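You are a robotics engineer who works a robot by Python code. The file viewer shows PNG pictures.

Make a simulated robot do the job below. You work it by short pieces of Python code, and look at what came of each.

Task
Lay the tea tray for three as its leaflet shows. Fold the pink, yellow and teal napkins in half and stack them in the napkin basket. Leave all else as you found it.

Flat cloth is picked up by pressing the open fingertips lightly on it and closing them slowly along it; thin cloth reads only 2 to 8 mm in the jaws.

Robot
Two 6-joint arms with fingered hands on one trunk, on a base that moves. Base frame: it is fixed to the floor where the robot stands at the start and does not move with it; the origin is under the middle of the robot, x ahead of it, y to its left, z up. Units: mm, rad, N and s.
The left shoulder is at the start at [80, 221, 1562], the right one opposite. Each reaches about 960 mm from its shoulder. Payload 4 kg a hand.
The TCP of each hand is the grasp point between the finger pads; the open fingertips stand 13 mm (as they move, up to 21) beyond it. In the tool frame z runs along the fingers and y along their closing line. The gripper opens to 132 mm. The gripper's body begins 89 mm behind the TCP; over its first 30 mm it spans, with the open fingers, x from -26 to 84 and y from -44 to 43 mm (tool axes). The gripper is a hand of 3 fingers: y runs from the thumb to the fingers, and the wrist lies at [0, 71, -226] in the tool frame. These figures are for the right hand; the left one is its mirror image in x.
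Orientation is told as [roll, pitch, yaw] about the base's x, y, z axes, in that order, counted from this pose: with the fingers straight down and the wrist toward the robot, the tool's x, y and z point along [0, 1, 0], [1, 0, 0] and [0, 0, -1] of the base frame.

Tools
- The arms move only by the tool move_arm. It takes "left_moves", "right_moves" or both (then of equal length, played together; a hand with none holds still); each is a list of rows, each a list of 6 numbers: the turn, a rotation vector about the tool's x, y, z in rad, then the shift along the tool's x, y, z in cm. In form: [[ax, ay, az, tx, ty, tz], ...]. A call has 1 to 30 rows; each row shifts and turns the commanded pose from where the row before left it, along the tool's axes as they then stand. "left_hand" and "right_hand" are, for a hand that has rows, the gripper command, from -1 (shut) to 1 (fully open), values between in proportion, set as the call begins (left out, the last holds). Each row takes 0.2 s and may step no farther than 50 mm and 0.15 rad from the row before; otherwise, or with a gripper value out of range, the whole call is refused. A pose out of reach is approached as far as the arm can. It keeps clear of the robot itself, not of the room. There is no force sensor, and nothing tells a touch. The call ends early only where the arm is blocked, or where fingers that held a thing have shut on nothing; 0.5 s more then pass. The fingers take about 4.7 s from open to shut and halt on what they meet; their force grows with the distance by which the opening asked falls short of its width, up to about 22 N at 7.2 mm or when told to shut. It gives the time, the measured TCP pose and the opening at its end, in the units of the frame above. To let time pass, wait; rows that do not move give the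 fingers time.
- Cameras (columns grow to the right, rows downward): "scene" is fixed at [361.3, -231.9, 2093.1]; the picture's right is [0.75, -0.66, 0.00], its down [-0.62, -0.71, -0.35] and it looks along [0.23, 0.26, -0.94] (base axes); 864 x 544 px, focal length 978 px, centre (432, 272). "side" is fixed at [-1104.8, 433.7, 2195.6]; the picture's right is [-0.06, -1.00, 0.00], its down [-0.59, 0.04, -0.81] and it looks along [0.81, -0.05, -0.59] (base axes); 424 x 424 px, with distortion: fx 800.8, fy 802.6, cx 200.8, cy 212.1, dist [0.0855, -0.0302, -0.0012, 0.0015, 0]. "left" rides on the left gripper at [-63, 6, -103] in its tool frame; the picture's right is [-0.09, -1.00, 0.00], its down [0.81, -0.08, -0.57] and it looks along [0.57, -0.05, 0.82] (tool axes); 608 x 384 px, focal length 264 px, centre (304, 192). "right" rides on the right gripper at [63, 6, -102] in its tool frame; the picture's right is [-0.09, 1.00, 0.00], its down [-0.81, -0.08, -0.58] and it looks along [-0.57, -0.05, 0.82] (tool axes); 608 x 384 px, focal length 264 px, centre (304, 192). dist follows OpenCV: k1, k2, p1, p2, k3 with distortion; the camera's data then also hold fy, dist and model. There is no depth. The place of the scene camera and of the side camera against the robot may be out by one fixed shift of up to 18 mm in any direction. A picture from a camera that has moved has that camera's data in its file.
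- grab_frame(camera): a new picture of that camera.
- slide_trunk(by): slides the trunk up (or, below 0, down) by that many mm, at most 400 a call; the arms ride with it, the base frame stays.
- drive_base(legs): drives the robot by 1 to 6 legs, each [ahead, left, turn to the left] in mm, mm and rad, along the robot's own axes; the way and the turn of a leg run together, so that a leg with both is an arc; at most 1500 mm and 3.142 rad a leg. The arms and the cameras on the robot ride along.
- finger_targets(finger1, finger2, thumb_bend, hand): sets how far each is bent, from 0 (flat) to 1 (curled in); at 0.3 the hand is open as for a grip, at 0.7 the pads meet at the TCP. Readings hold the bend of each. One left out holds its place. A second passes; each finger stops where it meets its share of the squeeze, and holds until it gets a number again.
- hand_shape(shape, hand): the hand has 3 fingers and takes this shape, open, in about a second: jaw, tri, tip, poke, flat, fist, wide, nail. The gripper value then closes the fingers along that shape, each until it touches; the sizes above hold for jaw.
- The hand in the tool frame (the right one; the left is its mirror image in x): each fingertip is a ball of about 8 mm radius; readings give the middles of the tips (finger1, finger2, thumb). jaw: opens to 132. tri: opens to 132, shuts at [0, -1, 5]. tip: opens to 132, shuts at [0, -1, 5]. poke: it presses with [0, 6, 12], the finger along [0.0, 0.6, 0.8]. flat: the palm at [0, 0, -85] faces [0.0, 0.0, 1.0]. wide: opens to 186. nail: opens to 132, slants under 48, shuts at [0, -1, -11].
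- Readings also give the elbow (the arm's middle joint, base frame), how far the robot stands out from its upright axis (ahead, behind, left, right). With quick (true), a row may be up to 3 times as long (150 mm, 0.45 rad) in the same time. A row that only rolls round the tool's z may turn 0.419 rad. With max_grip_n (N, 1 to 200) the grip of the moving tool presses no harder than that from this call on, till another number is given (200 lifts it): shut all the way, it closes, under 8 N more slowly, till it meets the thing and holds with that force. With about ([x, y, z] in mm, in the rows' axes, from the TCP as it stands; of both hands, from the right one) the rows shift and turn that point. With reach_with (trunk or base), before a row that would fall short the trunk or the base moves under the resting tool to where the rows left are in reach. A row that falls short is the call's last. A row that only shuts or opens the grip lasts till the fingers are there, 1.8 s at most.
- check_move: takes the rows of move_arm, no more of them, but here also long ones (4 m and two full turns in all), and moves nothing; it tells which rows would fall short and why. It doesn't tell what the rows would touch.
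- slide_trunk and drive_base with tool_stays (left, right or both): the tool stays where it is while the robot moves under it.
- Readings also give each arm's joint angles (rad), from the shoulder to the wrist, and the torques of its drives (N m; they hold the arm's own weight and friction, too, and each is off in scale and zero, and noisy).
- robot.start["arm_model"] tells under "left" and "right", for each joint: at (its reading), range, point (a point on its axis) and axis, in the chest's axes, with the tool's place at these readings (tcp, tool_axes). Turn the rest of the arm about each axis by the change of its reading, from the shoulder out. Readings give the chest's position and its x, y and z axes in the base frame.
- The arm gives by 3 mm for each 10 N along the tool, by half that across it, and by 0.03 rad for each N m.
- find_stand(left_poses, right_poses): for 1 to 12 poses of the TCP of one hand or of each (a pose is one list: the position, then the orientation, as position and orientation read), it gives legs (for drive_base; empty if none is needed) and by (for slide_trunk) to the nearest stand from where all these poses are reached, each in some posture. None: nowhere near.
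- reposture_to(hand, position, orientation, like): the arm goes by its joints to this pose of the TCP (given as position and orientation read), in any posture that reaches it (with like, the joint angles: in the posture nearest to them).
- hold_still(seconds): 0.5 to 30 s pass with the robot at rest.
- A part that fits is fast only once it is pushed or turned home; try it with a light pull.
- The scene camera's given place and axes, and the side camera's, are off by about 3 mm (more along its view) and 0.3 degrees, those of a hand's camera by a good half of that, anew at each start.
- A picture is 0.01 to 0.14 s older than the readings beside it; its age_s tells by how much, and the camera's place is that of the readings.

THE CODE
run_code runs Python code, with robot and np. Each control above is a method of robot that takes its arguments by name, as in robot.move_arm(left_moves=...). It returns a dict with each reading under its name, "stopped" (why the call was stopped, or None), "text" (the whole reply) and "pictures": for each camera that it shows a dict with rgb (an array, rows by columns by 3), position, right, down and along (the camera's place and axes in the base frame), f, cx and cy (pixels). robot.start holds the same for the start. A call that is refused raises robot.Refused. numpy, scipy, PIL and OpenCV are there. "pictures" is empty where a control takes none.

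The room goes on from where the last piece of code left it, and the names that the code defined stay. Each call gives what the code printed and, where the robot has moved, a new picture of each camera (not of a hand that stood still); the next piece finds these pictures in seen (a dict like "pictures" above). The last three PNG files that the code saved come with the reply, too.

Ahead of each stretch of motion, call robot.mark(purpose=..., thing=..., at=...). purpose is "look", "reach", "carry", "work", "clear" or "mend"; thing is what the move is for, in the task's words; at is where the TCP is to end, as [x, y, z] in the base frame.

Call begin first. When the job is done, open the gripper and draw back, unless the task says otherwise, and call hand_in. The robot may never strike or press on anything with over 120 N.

Request:
begin()

```text
The code runs in /workdir/runs/start0.
time: 0.0
left_position: [521.9, 221.8, 862.6]
left_orientation: [0.0, 0.002, 0.002]
left_gripper_width: 132.0
left_shape: jaw
left_bend: [0.3, 0.3, 0.3]
left_fingertips: [[-11.5, 73.7, 5.7], [11.8, 74.3, 5.5], [0.4, -74.6, 3.2]]
left_joint angles: [0.002, 0.464, 0.0, 0.754, 0.0, -1.915, 0.0]
left_joint torques: [0.23, 15.64, -0.05, 7.48, 0.08, -0.43, 0.03]
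left_elbow: [282.0, 221.0, 1244.0]
right_position: [536.8, -180.3, 897.3]
right_orientation: [0.0, 0.004, 0.0]
right_gripper_width: 132.0
right_shape: jaw
right_bend: [0.3, 0.3, 0.3]
right_fingertips: [[11.8, 73.1, 4.7], [-11.3, 74.0, 4.1], [0.1, -74.8, 4.1]]
right_joint angles: [-0.077, 0.471, 0.0, 0.852, 0.056, -2.018, 0.084]
right_joint torques: [0.13, 17.7, 0.83, 7.91, 0.24, -0.35, -0.28]
right_elbow: [284.0, -205.0, 1246.0]
trunk travel left (down, up): [-815.0, 25.0]
robot x, y, heading: [-2.1, -2.8, -0.004]
stands out: [660.0, 290.0, 290.0, 300.0]
chest position: [4.7, 0.2, 1562.2]
chest axes: [[1.0, 0.0, -0.003], [0.0, 1.0, -0.0001], [0.003, 0.0001, 1.0]]
at 0 s; pictures: scene, right, left, side
```

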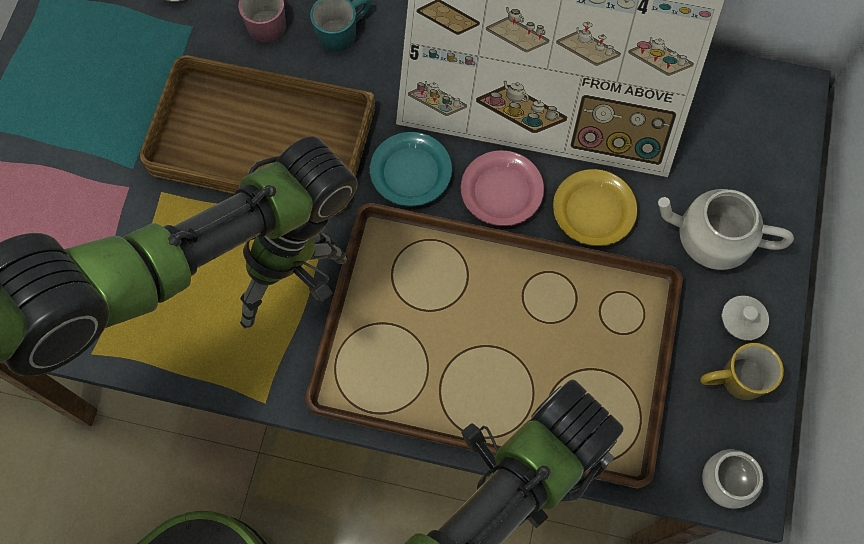

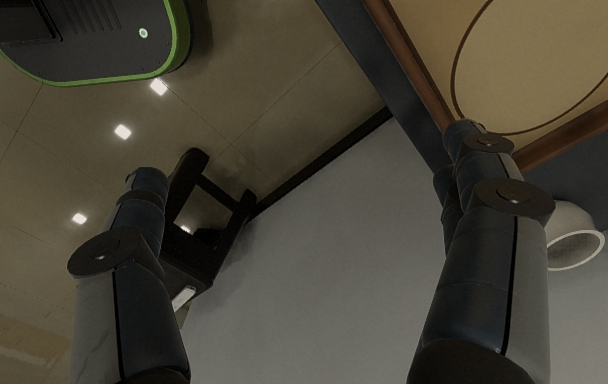

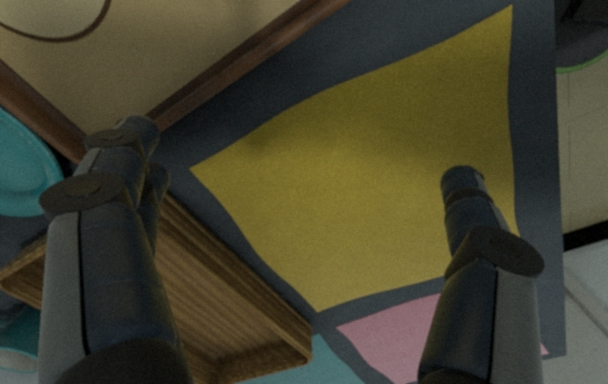

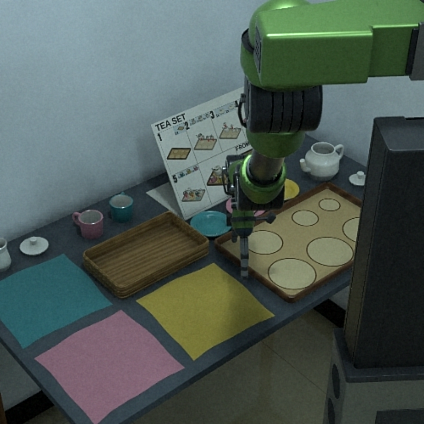

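```python
from PIL import Image
import cv2, os
print(os.getcwd())
S=robot.start
print(S.keys())
for k,v in S['pictures'].items():
    print(k,{a:(b if a!='rgb' else b.shape) for a,b in v.items()})
print(S['arm_model'])
def crop(img,x0,y0,x1,y1,s,name):
    im=Image.fromarray(img[y0:y1,x0:x1]).resize((int((x1-x0)*s),int((y1-y0)*s)),Image.LANCZOS)
    im.save(name)
sc=S['pictures']['scene']['rgb']; sd=S['pictures']['side']['rgb']
crop(sc,390,0,730,180,4,'a.png')
crop(sd,140,80,270,230,7,'b.png')
crop(sd,0,170,230,424,4,'c.png')
```

```text
/workdir/runs/start0
dict_keys(['stopped', 'text', 'time', 'left_position', 'left_orientation', 'left_gripper_width', 'left_shape', 'left_bend', 'left_fingertips', 'left_joint angles', 'left_joint torques', 'left_elbow', 'right_position', 'right_orientation', 'right_gripper_width', 'right_shape', 'right_bend', 'right_fingertips', 'right_joint angles', 'right_joint torques', 'right_elbow', 'trunk travel left (down, up)', 'robot x, y, heading', 'stands out', 'chest position', 'chest axes', 'pictures', 'arm_model'])
scene {'position': array([ 361.3, -231.9, 2093.1]), 'right': array([ 0.7532, -0.6578,  0.    ]), 'down': array([-0.6159, -0.7052, -0.3512]), 'along': array([ 0.231 ,  0.2645, -0.9363]), 'f': 978.4, 'cx': 432.0, 'cy': 272.0, 'age_s': 0.06, 'rgb': (544, 864, 3)}
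right {'position': array([ 543.1, -117.8, 1000.1]), 'right': array([ 0.9956, -0.0931, -0.0033]), 'down': array([-0.0743, -0.8142,  0.5759]), 'along': array([-0.0563, -0.5731, -0.8175]), 'f': 263.7, 'cx': 304.0, 'cy': 192.0, 'age_s': 0.051, 'rgb': (384, 608, 3)}
left {'position': array([528. , 158.8, 965.4]), 'right': array([-0.9956, -0.0944,  0.0014]), 'down': array([-0.0765,  0.8149,  0.5746]), 'along': array([-0.0555,  0.572 , -0.8184]), 'f': 263.7, 'cx': 304.0, 'cy': 192.0, 'age_s': 0.053, 'rgb': (384, 608, 3)}
side {'position': array([-1104.8,   433.7,  2195.6]), 'right': array([-0.0647, -0.9979,  0.    ]), 'down': array([-0.5888,  0.0382, -0.8074]), 'along': array([ 0.8057, -0.0522, -0.59  ]), 'f': 800.8, 'cx': 200.8, 'cy': 212.1, 'fy': 802.6, 'dist': array([ 0.0855, -0.0302, -0.0012,  0.0015,  0.    ]), 'model': 'radial', 'age_s': 0.079, 'rgb': (424, 424, 3)}
{'left': {'at': [0.00192, 0.46373, 0.0, 0.75416, -0.00017, -1.91393, -0.00052], 'range': [[-1.8675, 1.8675], [-1.15192, 2.16421], [0.0, 0.0], [0.03491, 2.56563], [-2.86234, 2.86234], [-2.00713, 2.00713], [-3.00197, 3.00197]], 'point': [[74.9, 220.6, 104.0], [75.3, 220.7, 0.4], [125.9, 220.8, -100.1], [277.9, 221.1, -317.4], [367.7, 221.3, -390.6], [586.2, 221.7, -470.3], [541.4, 221.6, -524.1]], 'axis': [[-0.003, -0.0001, 1.0], [0.0019, -1.0, -0.0001], [0.0, 0.0, 0.0], [0.0019, -1.0, -0.0001], [-0.9394, -0.0018, 0.3428], [0.0018, -1.0, -0.0003], [0.6389, 0.0009, 0.7693]], 'slides': [False, False, False, False, False, False, False], 'tcp': [516.6, 221.6, -696.3], 'tool_axes': [[-0.0014, 1.0, 0.0], [1.0, 0.0014, 0.005], [0.005, 0.0, -1.0]]}, 'right': {'at': [-0.07679, 0.47141, 0.0, 0.85085, 0.05515, -2.0183, 0.08343], 'range': [[-1.8675, 1.8675], [-1.15192, 2.16421], [0.0, 0.0], [0.03491, 2.56563], [-2.86234, 2.86234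], [-2.00713, 2.00713], [-3.00197, 3.00197]], 'point': [[74.9, -221.0, 104.0], [75.3, -221.0, 0.3], [126.5, -217.1, -99.7], [279.7, -205.3, -315.9], [376.4, -197.9, -379.3], [601.3, -180.6, -435.8], [556.5, -180.5, -489.6]], 'axis': [[0.003, 0.0001, -1.0], [0.0768, -0.997, 0.0001], [0.0, 0.0, 0.0], [0.0768, -0.997, 0.0001], [0.9672, 0.0744, -0.243], [0.0633, -0.9966, -0.0534], [-0.6404, 0.0005, -0.768]], 'slides': [False, False, False, False, False, False, False], 'tcp': [531.3, -180.5, -661.6], 'tool_axes': [[0.0007, 1.0, 0.0001], [1.0, -0.0007, 0.0031], [0.0031, 0.0001, -1.0]]}}
at 0 s; pictures: a.png, b.png, c.png
```

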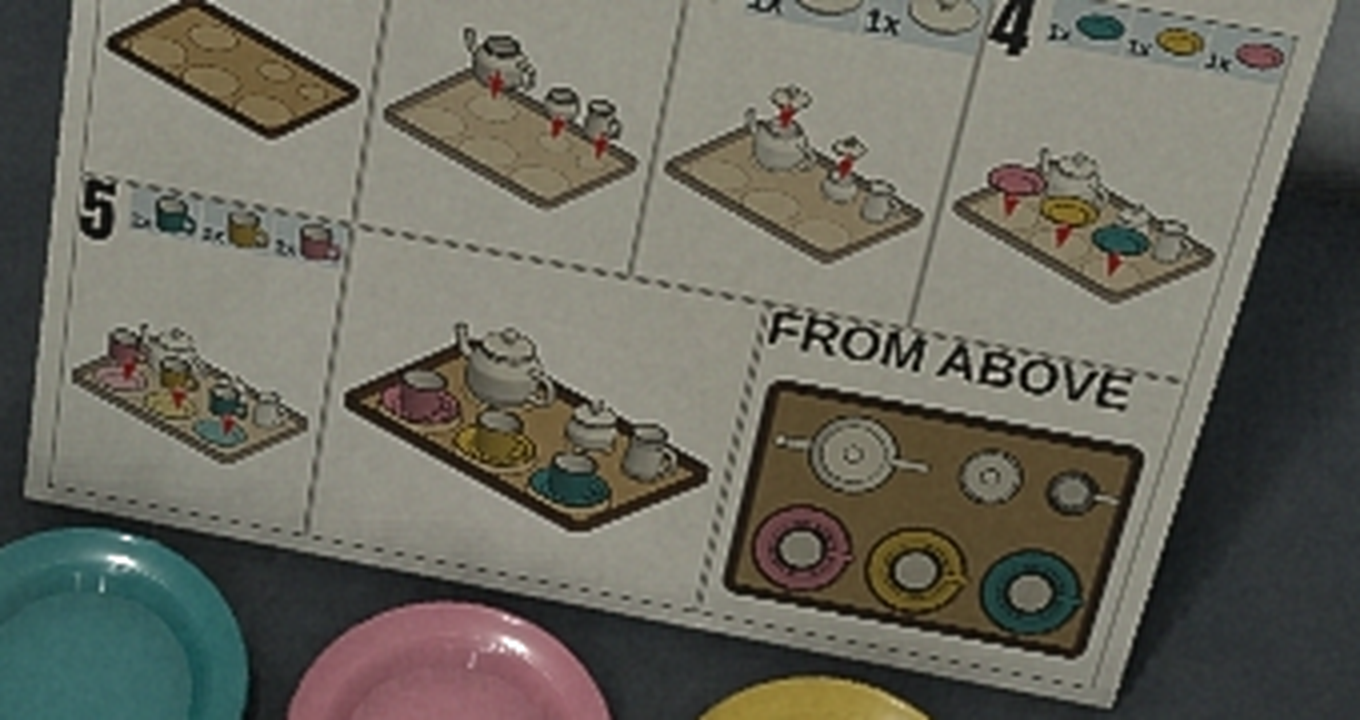

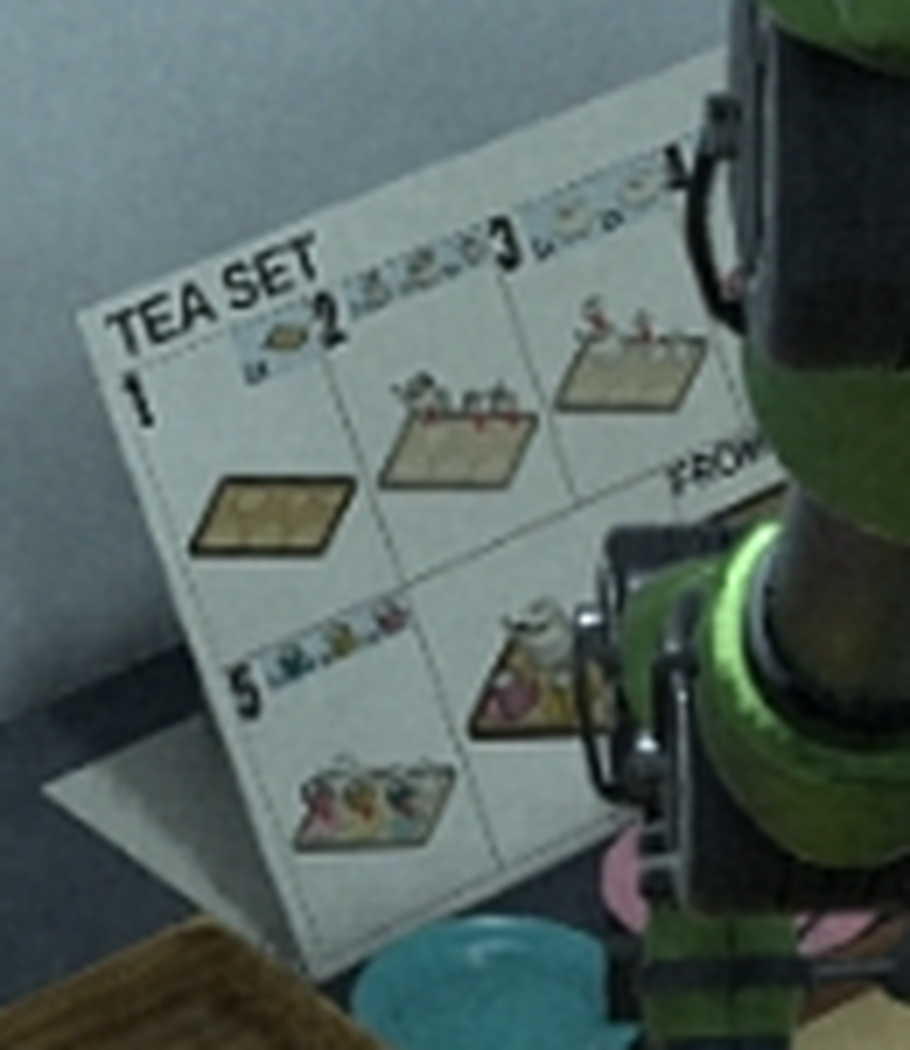

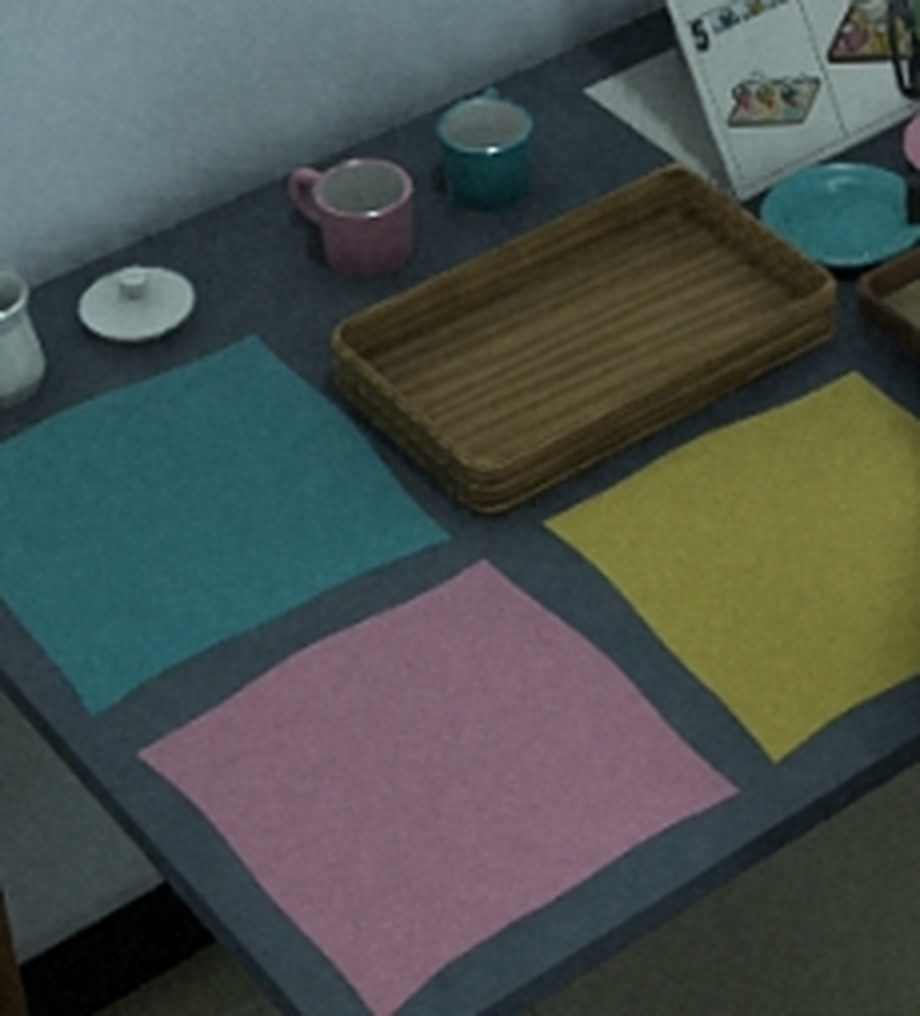

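```python
from scipy.spatial.transform import Rotation as Rot
from scipy.optimize import least_squares
def ray(c,u,v):
    fy=c.get('fy',c['f'])
    x=(u-c['cx'])/c['f']; y=(v-c['cy'])/fy
    if 'dist' in c and c['dist'] is not None:
        K=np.array([[c['f'],0,c['cx']],[0,fy,c['cy']],[0,0,1.]])
        x,y=cv2.undistortPoints(np.array([[[u,v]]],float),K,np.array(c['dist'],float))[0,0]
    d=np.array(c['along'])+x*np.array(c['right'])+y*np.array(c['down'])
    return np.array(c['position'],float),d/np.linalg.norm(d)
def hit(c,u,v,z):
    o,d=ray(c,u,v); return o+d*(z-o[2])/d[2]
def proj(c,P):
    P=np.atleast_2d(np.array(P,float)); q=P-np.array(c['position'])
    zz=q@np.array(c['along']); x=q@np.array(c['right'])/zz; y=q@np.array(c['down'])/zz
    if 'dist' in c and c['dist'] is not None:
        k1,k2,p1,p2,k3=c['dist']; r2=x*x+y*y; m=1+k1*r2+k2*r2*r2+k3*r2**3
        x,y=x*m+2*p1*x*y+p2*(r2+2*x*x), y*m+p1*(r2+2*y*y)+2*p2*x*y
    return np.stack([c['cx']+c['f']*x,c['cy']+c.get('fy',c['f'])*y],-1)
def tri(*obs):
    A=np.zeros((3,3));b=np.zeros(3);rs=[]
    for c,u,v in obs:
        o,d=ray(c,u,v);M=np.eye(3)-np.outer(d,d);A+=M;b+=M@o;rs.append((o,M))
    p=np.linalg.solve(A,b)
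    return p.round(1),[round(float(np.linalg.norm(M@(p-o))),1) for o,M in rs]
P0=S['pictures']
def grid(img,x0,y0,x1,y1,s,name,step=20,gain=1.0):
    from PIL import ImageDraw
    a=np.clip(img[y0:y1,x0:x1].astype(float)*gain,0,255).astype(np.uint8)
    im=Image.fromarray(a).resize((int((x1-x0)*s),int((y1-y0)*s)),Image.BICUBIC)
    d=ImageDraw.Draw(im)
    for x in range((x0//step+1)*step,x1,step):
        X=(x-x0+.5)*s; d.line([(X,0),(X,8)],fill=(255,255,0)); d.text((X+2,8),str(x),fill=(255,255,0))
        for y in range((y0//step+1)*step,y1,step):
            Y=(y-y0+.5)*s; d.line([(X-2,Y),(X+2,Y)],fill=(255,0,0)); d.line([(X,Y-2),(X,Y+2)],fill=(255,0,0))
    for y in range((y0//step+1)*step,y1,step):
        Y=(y-y0+.5)*s; d.line([(0,Y),(8,Y)],fill=(255,255,0)); d.text((10,Y-5),str(y),fill=(255,255,0))
    im.save(name)
grid(sc,0,0,432,424,3,'a.png',gain=1.3)
grid(sc,600,160,864,544,3.5,'b.png',gain=1.3)
grid(sd,0,110,424,424,3.4,'c.png',gain=1.3)
```

```text
at 0 s; pictures: a.png, b.png, c.png
```

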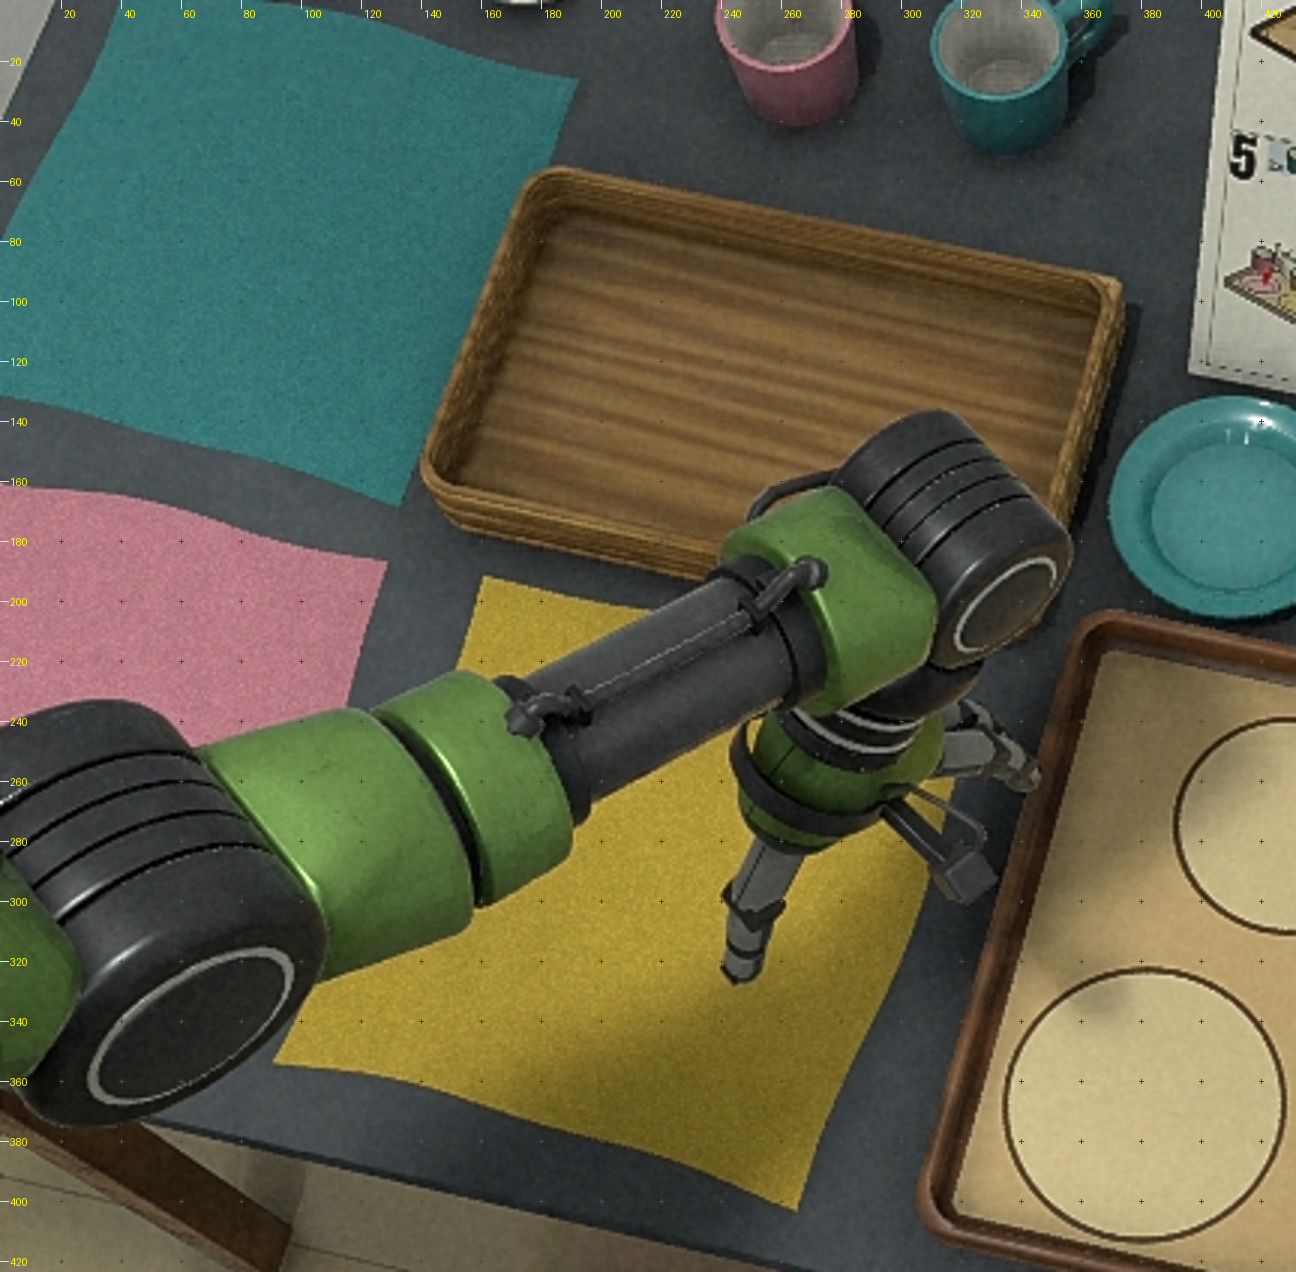

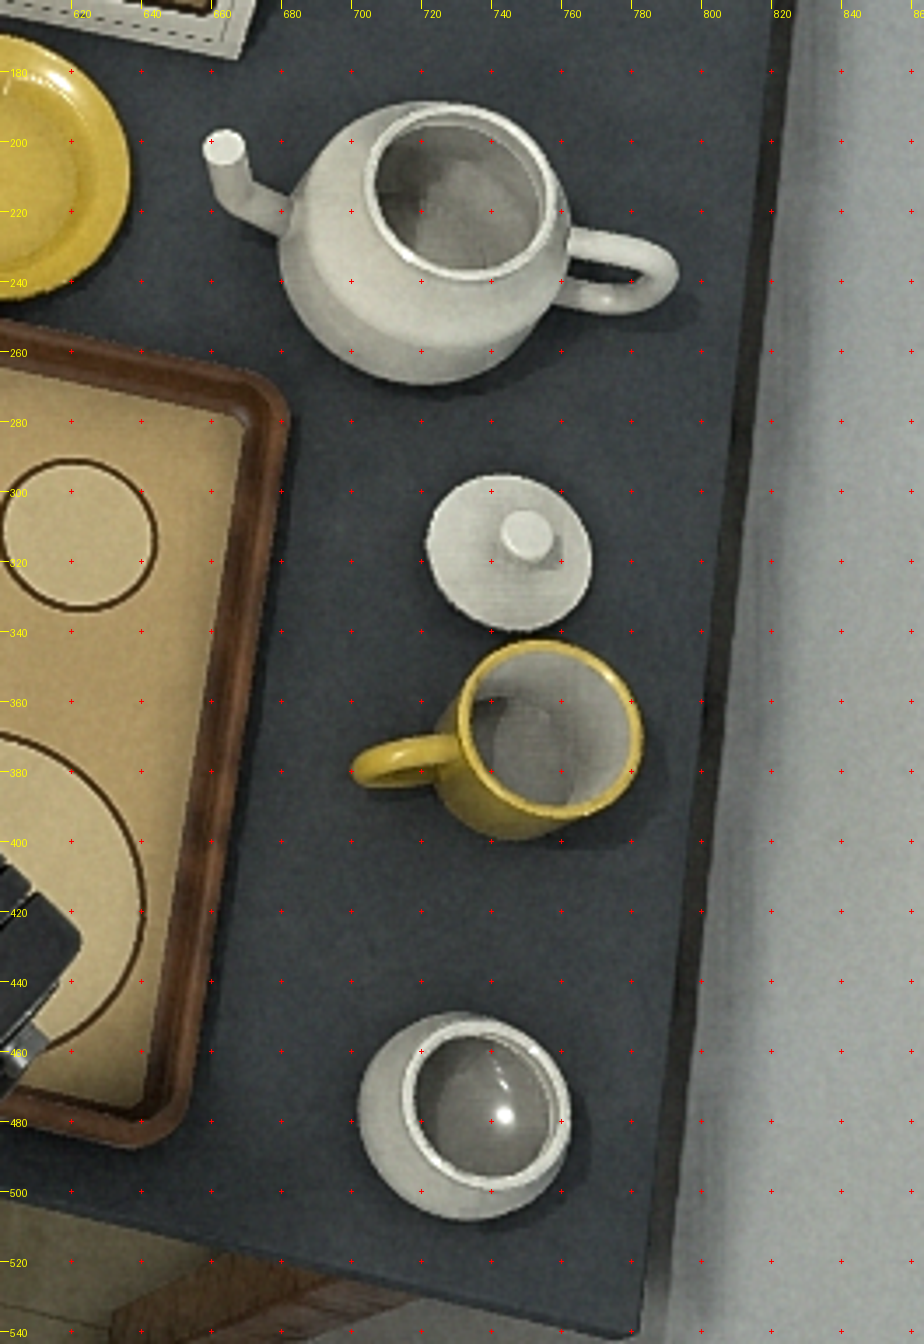

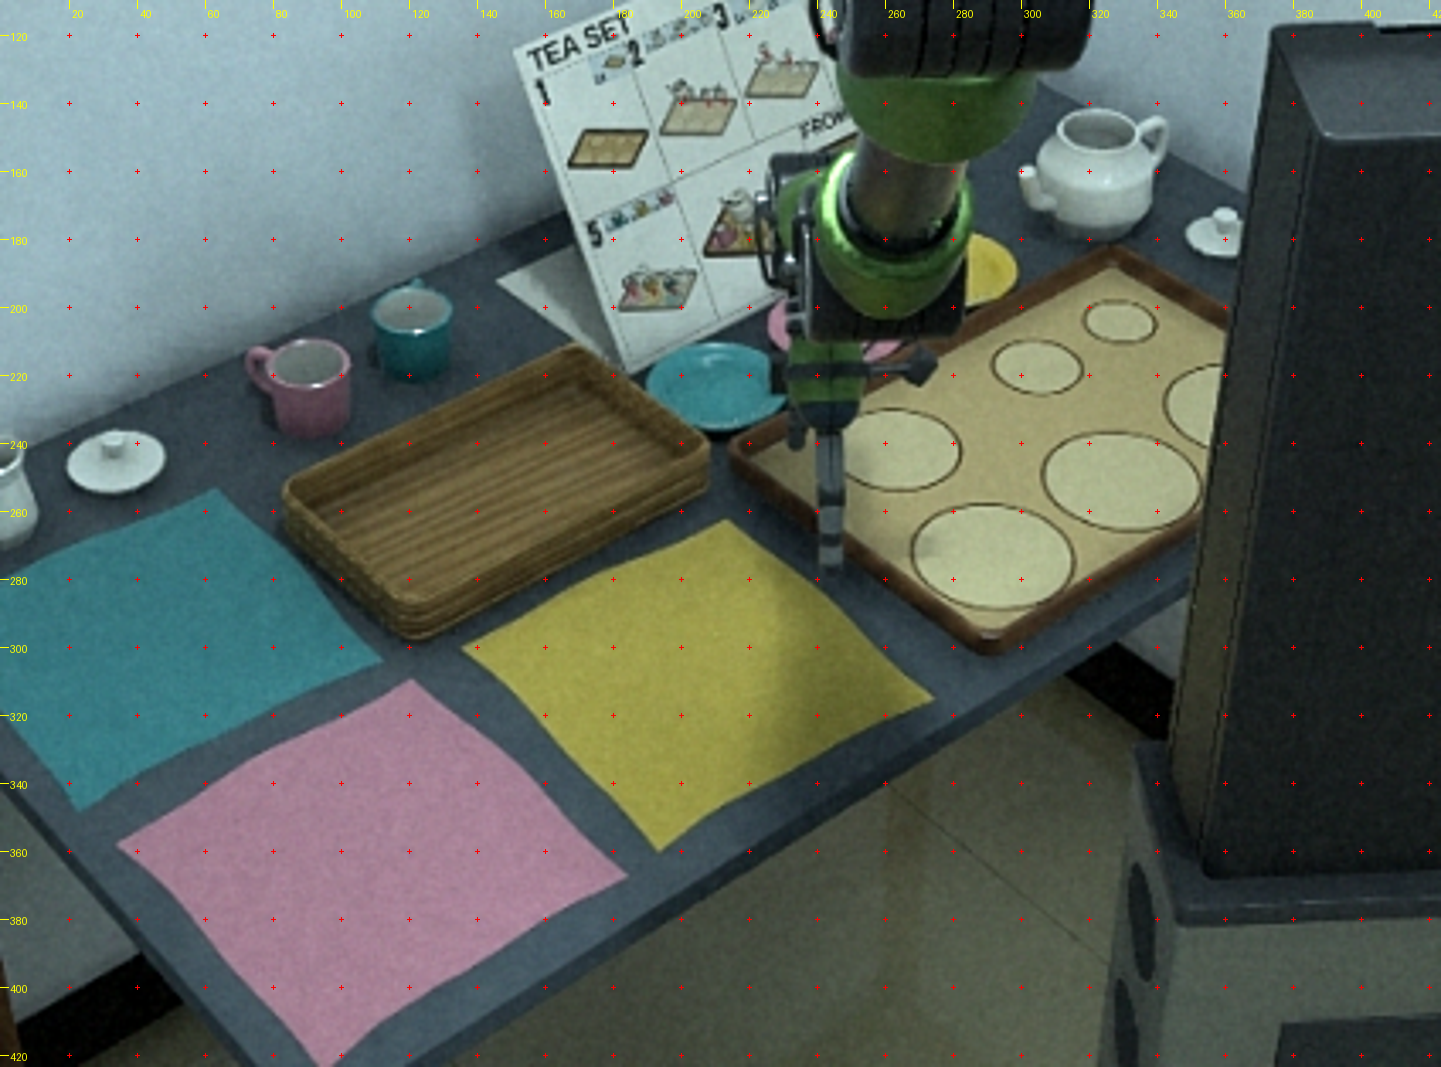

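```python
C=P0['scene'];D=P0['side'];Lc=P0['left'];Rc=P0['right']
def a_(x,y): return x/3-.5,y/3-.5
def c_(x,y): return x/3.4-.5,110+y/3.4-.5
pts={'Y_near_r':(a_(797,1211),c_(934,698),(513,5)),
'Y_near_l':(a_(274,1062),c_(659,852),None),
'Y_far_l':(a_(484,576),c_(463,648),(317,311)),
'P_far_r':(a_(388,562),c_(411,679),(336,327)),
'T_near_r':(a_(399,506),c_(383,661),(319,335)),
'T_far_r':(a_(579,79),c_(217,488),None),
}
for k,(a,b,l) in pts.items():
    print(k,tri((C,*a),(D,*b)))
    if l: print('   left+scene',tri((C,*a),(Lc,*l)),'left+side',tri((D,*b),(Lc,*l)))
print(tri((D,*c_(727,519)),(Lc,189,169)))
# robot's own fingertips
def Rtool(o):
    return Rot.from_euler('xyz',o).as_matrix()@np.array([[0,1,0],[1,0,0],[0,0,-1.]])
for h in ['left','right']:
    Rm=Rtool(S[h+'_orientation']);p=np.array(S[h+'_position'])
    T=np.array(S[h+'_fingertips'])@Rm.T+p
    print(h,T,proj(C,T),proj(D,T))
grid(Lc['rgb'],0,0,608,384,2.3,'a.png',gain=1.5)
grid(Rc['rgb'],0,0,608,384,2.3,'b.png',gain=1.5)
grid(sc,220,220,360,340,8,'c.png',step=10,gain=1.5)
```

```text
Y_near_r (array([388.2, 148.3, 767.5]), [0.1, 0.1])
   left+scene (array([390.2, 148.2, 755.6]), [3.9, 3.9]) left+side (array([395.7, 146. , 760.3]), [0.7, 0.7])
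Y_near_l (array([246.9, 365.2, 766. ]), [1.0, 1.0])
Y_far_l (array([467.3, 504.3, 767.7]), [1.2, 1.2])
   left+scene (array([472. , 516.2, 750.6]), [2.9, 2.9]) left+side (array([476.5, 503.9, 758.8]), [0.3, 0.3])
P_far_r (array([436.1, 543.4, 766.4]), [0.6, 0.6])
   left+scene (array([439.1, 552.7, 753.4]), [2.2, 2.2]) left+side (array([443.2, 543.4, 759.3]), [0.0, 0.0])
T_near_r (array([458.1, 565.3, 766.2]), [0.8, 0.8])
   left+scene (array([462. , 573.4, 756.1]), [2.9, 2.9]) left+side (array([465.4, 565.7, 760.1]), [1.0, 1.0])
T_far_r (array([675.3, 707.9, 769.1]), [1.5, 1.5])
(array([619.2, 287.2, 758.7]), [0.5, 0.5])
left [[595.61130522 210.44739981 856.7526115 ]
 [596.16510285 233.748554   856.9514111 ]
 [447.29309842 222.0507868  859.5492063 ]] [[347.69337762 255.76313763]
 [337.1499432  243.49189633]
 [255.31724901 317.43558674]] [[242.40528448 238.44200342]
 [233.82259126 238.59989015]
 [244.12148948 273.51829424]]
right [[ 609.88061525 -168.5         892.30763838]
 [ 610.78300804 -191.6         892.90403359]
 [ 461.98419844 -180.2         893.499232  ]] [[550.80168872 454.7889953 ]
 [564.47530927 468.52212033]
 [467.27536136 544.26212233]] [[381.57913259 219.3223747 ]
 [390.00786833 218.61523283]
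 [400.54603652 253.2732704 ]]
at 0 s; pictures: a.png, b.png, c.png
```

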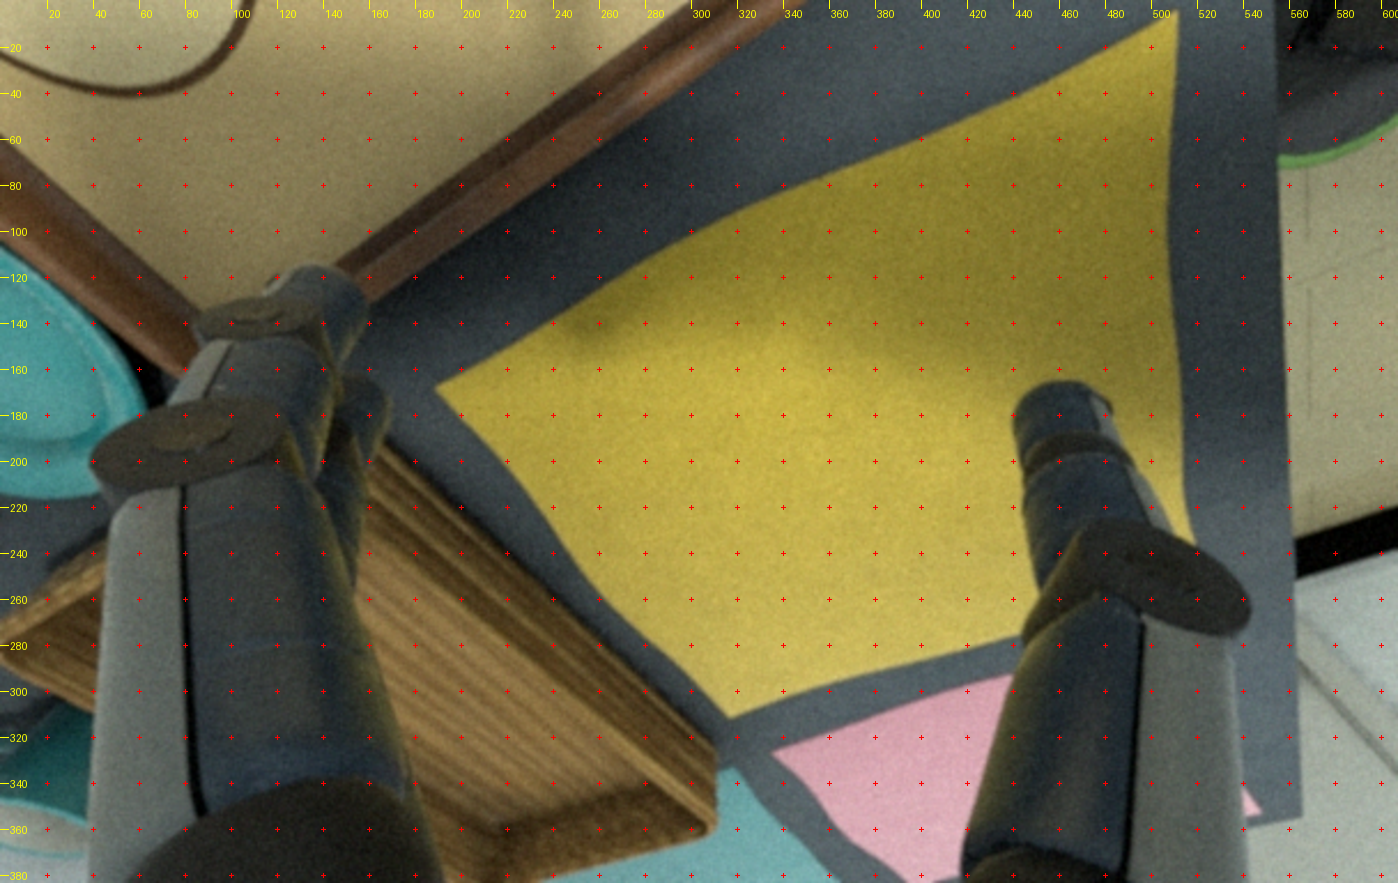

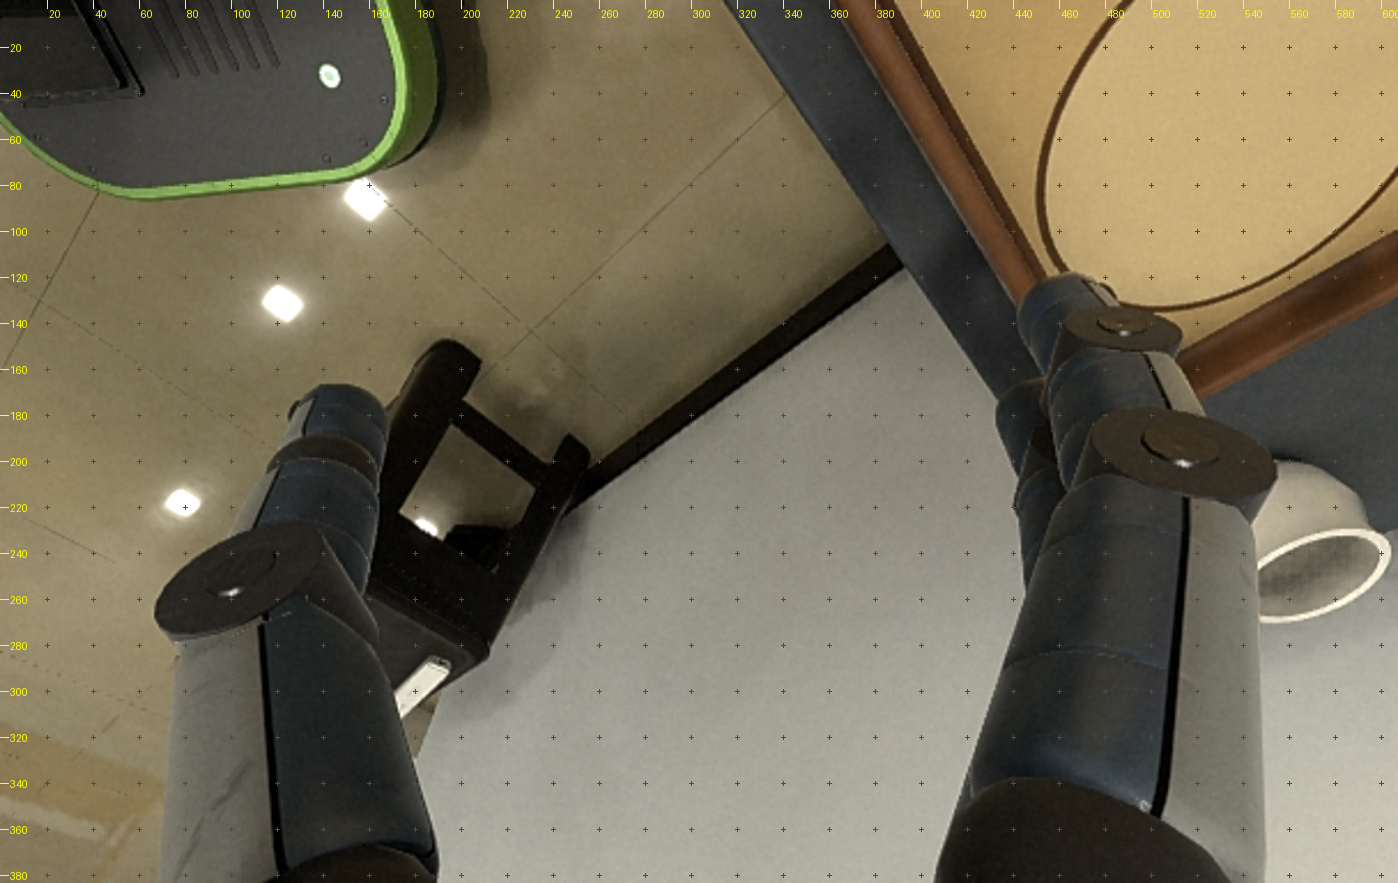

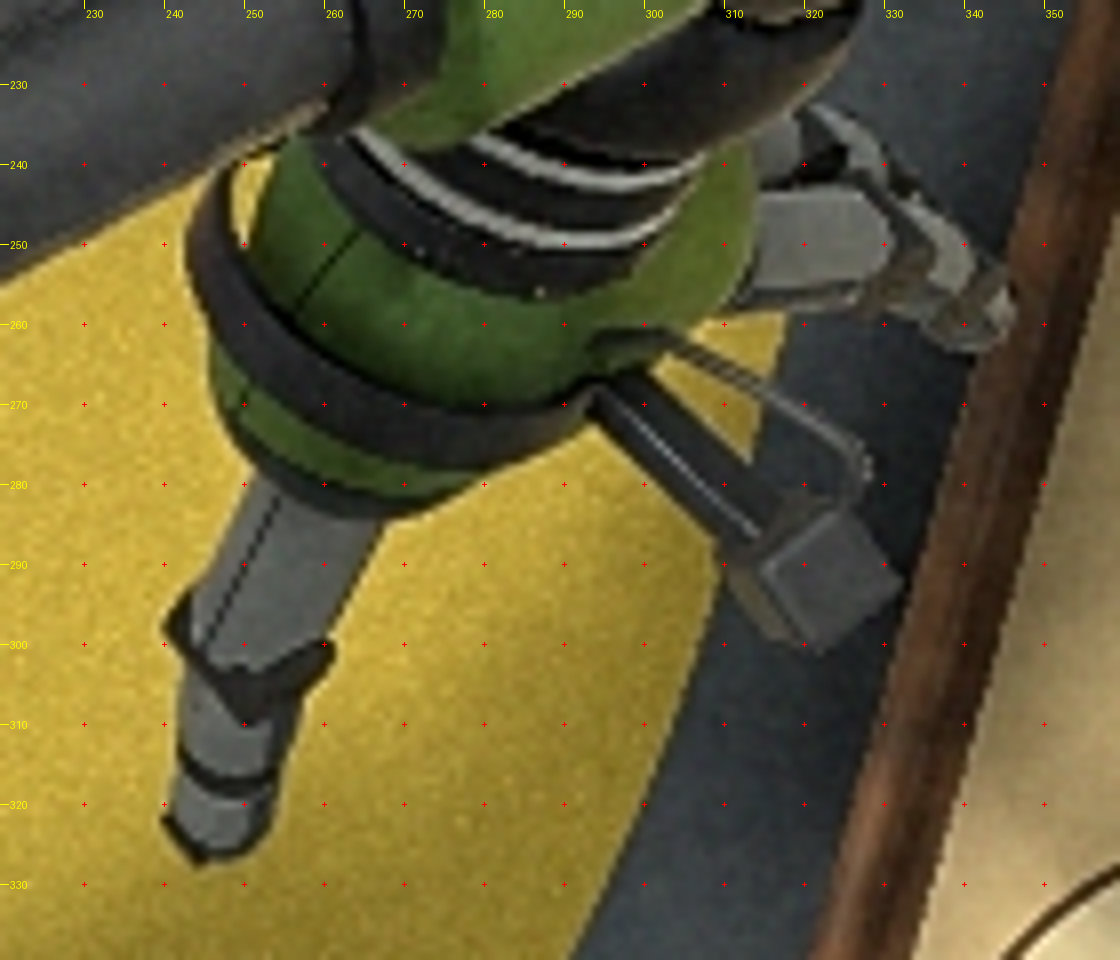

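```python
def l_(x,y): return x/2.3-.5,y/2.3-.5
def adj(c,dp,rv):
    c2=dict(c);Rm=Rot.from_rotvec(rv).as_matrix()
    c2['position']=np.array(c['position'])+dp
    for k in ['right','down','along']: c2[k]=Rm@np.array(c[k])
    return c2
obs=[ # on-table points
 {'C':a_(797,1211),'D':c_(934,698),'L':l_(1178,8)},
 {'C':a_(274,1062),'D':c_(659,852)},
 {'C':a_(484,576),'D':c_(463,648),'L':l_(730,718)},
 {'C':a_(388,562),'D':c_(411,679),'L':l_(772,752)},
 {'C':a_(399,506),'D':c_(383,661),'L':l_(734,768)},
 {'C':a_(579,79),'D':c_(217,488)},
 {'D':c_(727,519),'L':l_(434,387)},
 {'D':c_(628,875),'L':l_(1262,814)},
]
Rm=Rtool(S['left_orientation']);TL=np.array(S['left_fingertips'])@Rm.T+np.array(S['left_position'])
known=[(TL[2],'C',(246.5,321.3)),(TL[0],'C',(341,258)),(TL[2],'D',(243.5,275.5))]
def cams(x):
    return {'C':adj(C,x[0:3]+x[3:6],x[6:9]),'D':adj(D,x[0:3]+x[9:12],x[12:15]),'L':adj(Lc,x[15:18],x[18:21])}
def res(x):
    cs=cams(x);r=[x[0:3]/10,x[3:6]/2.5,x[6:9]/.004,x[9:12]/2.5,x[12:15]/.004,x[15:18]/1.5,x[18:21]/.0025]
    for i,o in enumerate(obs):
        p=[x[22+2*i],x[23+2*i],x[21]]
        for k,uv in o.items(): r.append((proj(cs[k],p)[0]-uv)/.7)
    for p,k,uv in known: r.append((proj(cs[k],p)[0]-uv)/1.2)
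    return np.concatenate(r)
x0=np.zeros(22+2*len(obs));x0[21]=760
for i,o in enumerate(obs): x0[22+2*i:24+2*i]=hit(D,*o['D'],760)[:2]
f=least_squares(res,x0,x_scale='jac');x=f.x
np.set_printoptions(suppress=True,precision=3,linewidth=150)
print(x[:22],f.cost);print(x[22:].reshape(-1,2))
cov=np.linalg.inv(f.jac.T@f.jac);print(np.sqrt(np.diag(cov))[:22])
cs=cams(x);C2=cs['C'];D2=cs['D'];ZT=x[21]
e1=hit(C2,*a_(300,1160),ZT);e2=hit(C2,600+620/3.5,160+1336/3.5,ZT)
print(e1,e2,np.degrees(np.arctan2(*(e1-e2)[1::-1]))-90)
```

```text
[ 18.816  36.256 -32.772   0.948  -4.421  -1.945  -0.017  -0.004   0.011   0.228   6.687  -0.103  -0.004  -0.012  -0.028  -8.758  -1.669  -1.166
   0.002  -0.064   0.018 778.059] 2198.527774009479
[[414.817 143.495]
 [268.455 353.128]
 [479.176 482.066]
 [448.893 518.03 ]
 [469.183 539.834]
 [678.691 683.56 ]
 [614.938 277.942]
 [201.566 441.711]]
[4.766 3.94  5.822 2.403 2.372 2.399 0.003 0.003 0.003 2.449 2.401 2.425 0.003 0.002 0.002 1.069 1.089 1.375 0.002 0.002 0.002 1.742]
[254.339 304.17  778.059] [ 794.976 -419.314  778.059] 36.76966669227376
at 0 s; pictures: none, as the robot has not moved
```

```python
obs=obs[:-1]
x0=np.zeros(22+2*len(obs));x0[21]=760
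for i,o in enumerate(obs): x0[22+2*i:24+2*i]=hit(D,*o['D'],760)[:2]
f=least_squares(res,x0,x_scale='jac');x=f.x
print(x[:22],f.cost);print(x[22:].reshape(-1,2))
cov=np.linalg.inv(f.jac.T@f.jac);print(np.sqrt(np.diag(cov))[:22])
cs=cams(x);C2=cs['C'];D2=cs['D'];ZT=x[21]
e1=hit(C2,*a_(300,1160),ZT);e2=hit(C2,600+620/3.5,160+1336/3.5,ZT)
print(e1,e2,np.degrees(np.arctan2(*(e1-e2)[1::-1]))-90)
```

```text
[  9.522  -0.059  -3.446   0.58    0.327  -0.516  -0.002  -0.      0.      0.015  -0.331   0.301  -0.001  -0.     -0.      0.841   0.922   0.653
   0.002  -0.     -0.001 762.375] 3.8645399441729658
[[398.964 145.814]
 [257.864 362.76 ]
 [478.443 502.657]
 [446.752 540.488]
 [468.642 562.464]
 [686.976 706.96 ]
 [619.962 285.895]]
[4.865 4.046 6.043 2.406 2.376 2.403 0.003 0.003 0.003 2.452 2.407 2.427 0.003 0.002 0.002 1.116 1.118 1.38  0.002 0.002 0.002 1.824]
[240.545 315.798 762.375] [ 791.93  -442.614  762.375] 36.01809418876472
at 0 s; pictures: none, as the robot has not moved
```

```python
TH=np.radians(36.0)
U=np.array([np.cos(TH),np.sin(TH),0]);V=np.array([-np.sin(TH),np.cos(TH),0]);Z=np.array([0,0,1.])
def W(u,v,z): return u*U+v*V+z*Z
def T(p): p=np.asarray(p,float); return np.stack([p@U,p@V,p@Z],-1)
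from PIL import ImageDraw
def top(c,img,z,u0,u1,v0,v1,s,name,step=50,gain=1.3,marks=()):
    us=np.arange(u1,u0,-1/s);vs=np.arange(v1,v0,-1/s)
    uu,vv=np.meshgrid(us,vs,indexing='ij')
    P=uu[...,None]*U+vv[...,None]*V+z*Z
    P=P.reshape(-1,3)
    uv=proj(c,P)
    uv[(P-np.array(c['position']))@np.array(c['along'])<5]=-10
    uv=uv.reshape(len(us),len(vs),2).astype(np.float32)
    o=cv2.remap(img,uv[...,0],uv[...,1],cv2.INTER_CUBIC)
    raw=o.copy()
    im=Image.fromarray(np.clip(o*float(gain),0,255).astype(np.uint8));d=ImageDraw.Draw(im)
    for u in range(int(np.ceil(u0/step))*step,int(u1),step):
        d.text((2,(u1-u)*s-5),str(u),fill=(255,255,0))
        for v in range(int(np.ceil(v0/step))*step,int(v1),step):
            X,Y=(v1-v)*s,(u1-u)*s
            d.line([(X-3,Y),(X+3,Y)],fill=(255,0,0));d.line([(X,Y-3),(X,Y+3)],fill=(255,0,0))
    for v in range(int(np.ceil(v0/step))*step,int(v1),step): d.text(((v1-v)*s-8,2),str(v),fill=(255,255,0))
    for m in marks:
        X,Y=(v1-m[1])*s,(u1-m[0])*s; r=(m[2] if len(m)>2 else 2)*s
        d.ellipse([X-r,Y-r,X+r,Y+r],outline=(0,255,0))
    if name: im.save(name)
    return raw
top(C2,sc,ZT,330,1200,-900,520,1.1,'a.png')
top(D2,sd,ZT,330,1200,-900,520,1.1,'b.png');
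```

```text
at 0 s; pictures: a.png, b.png
```

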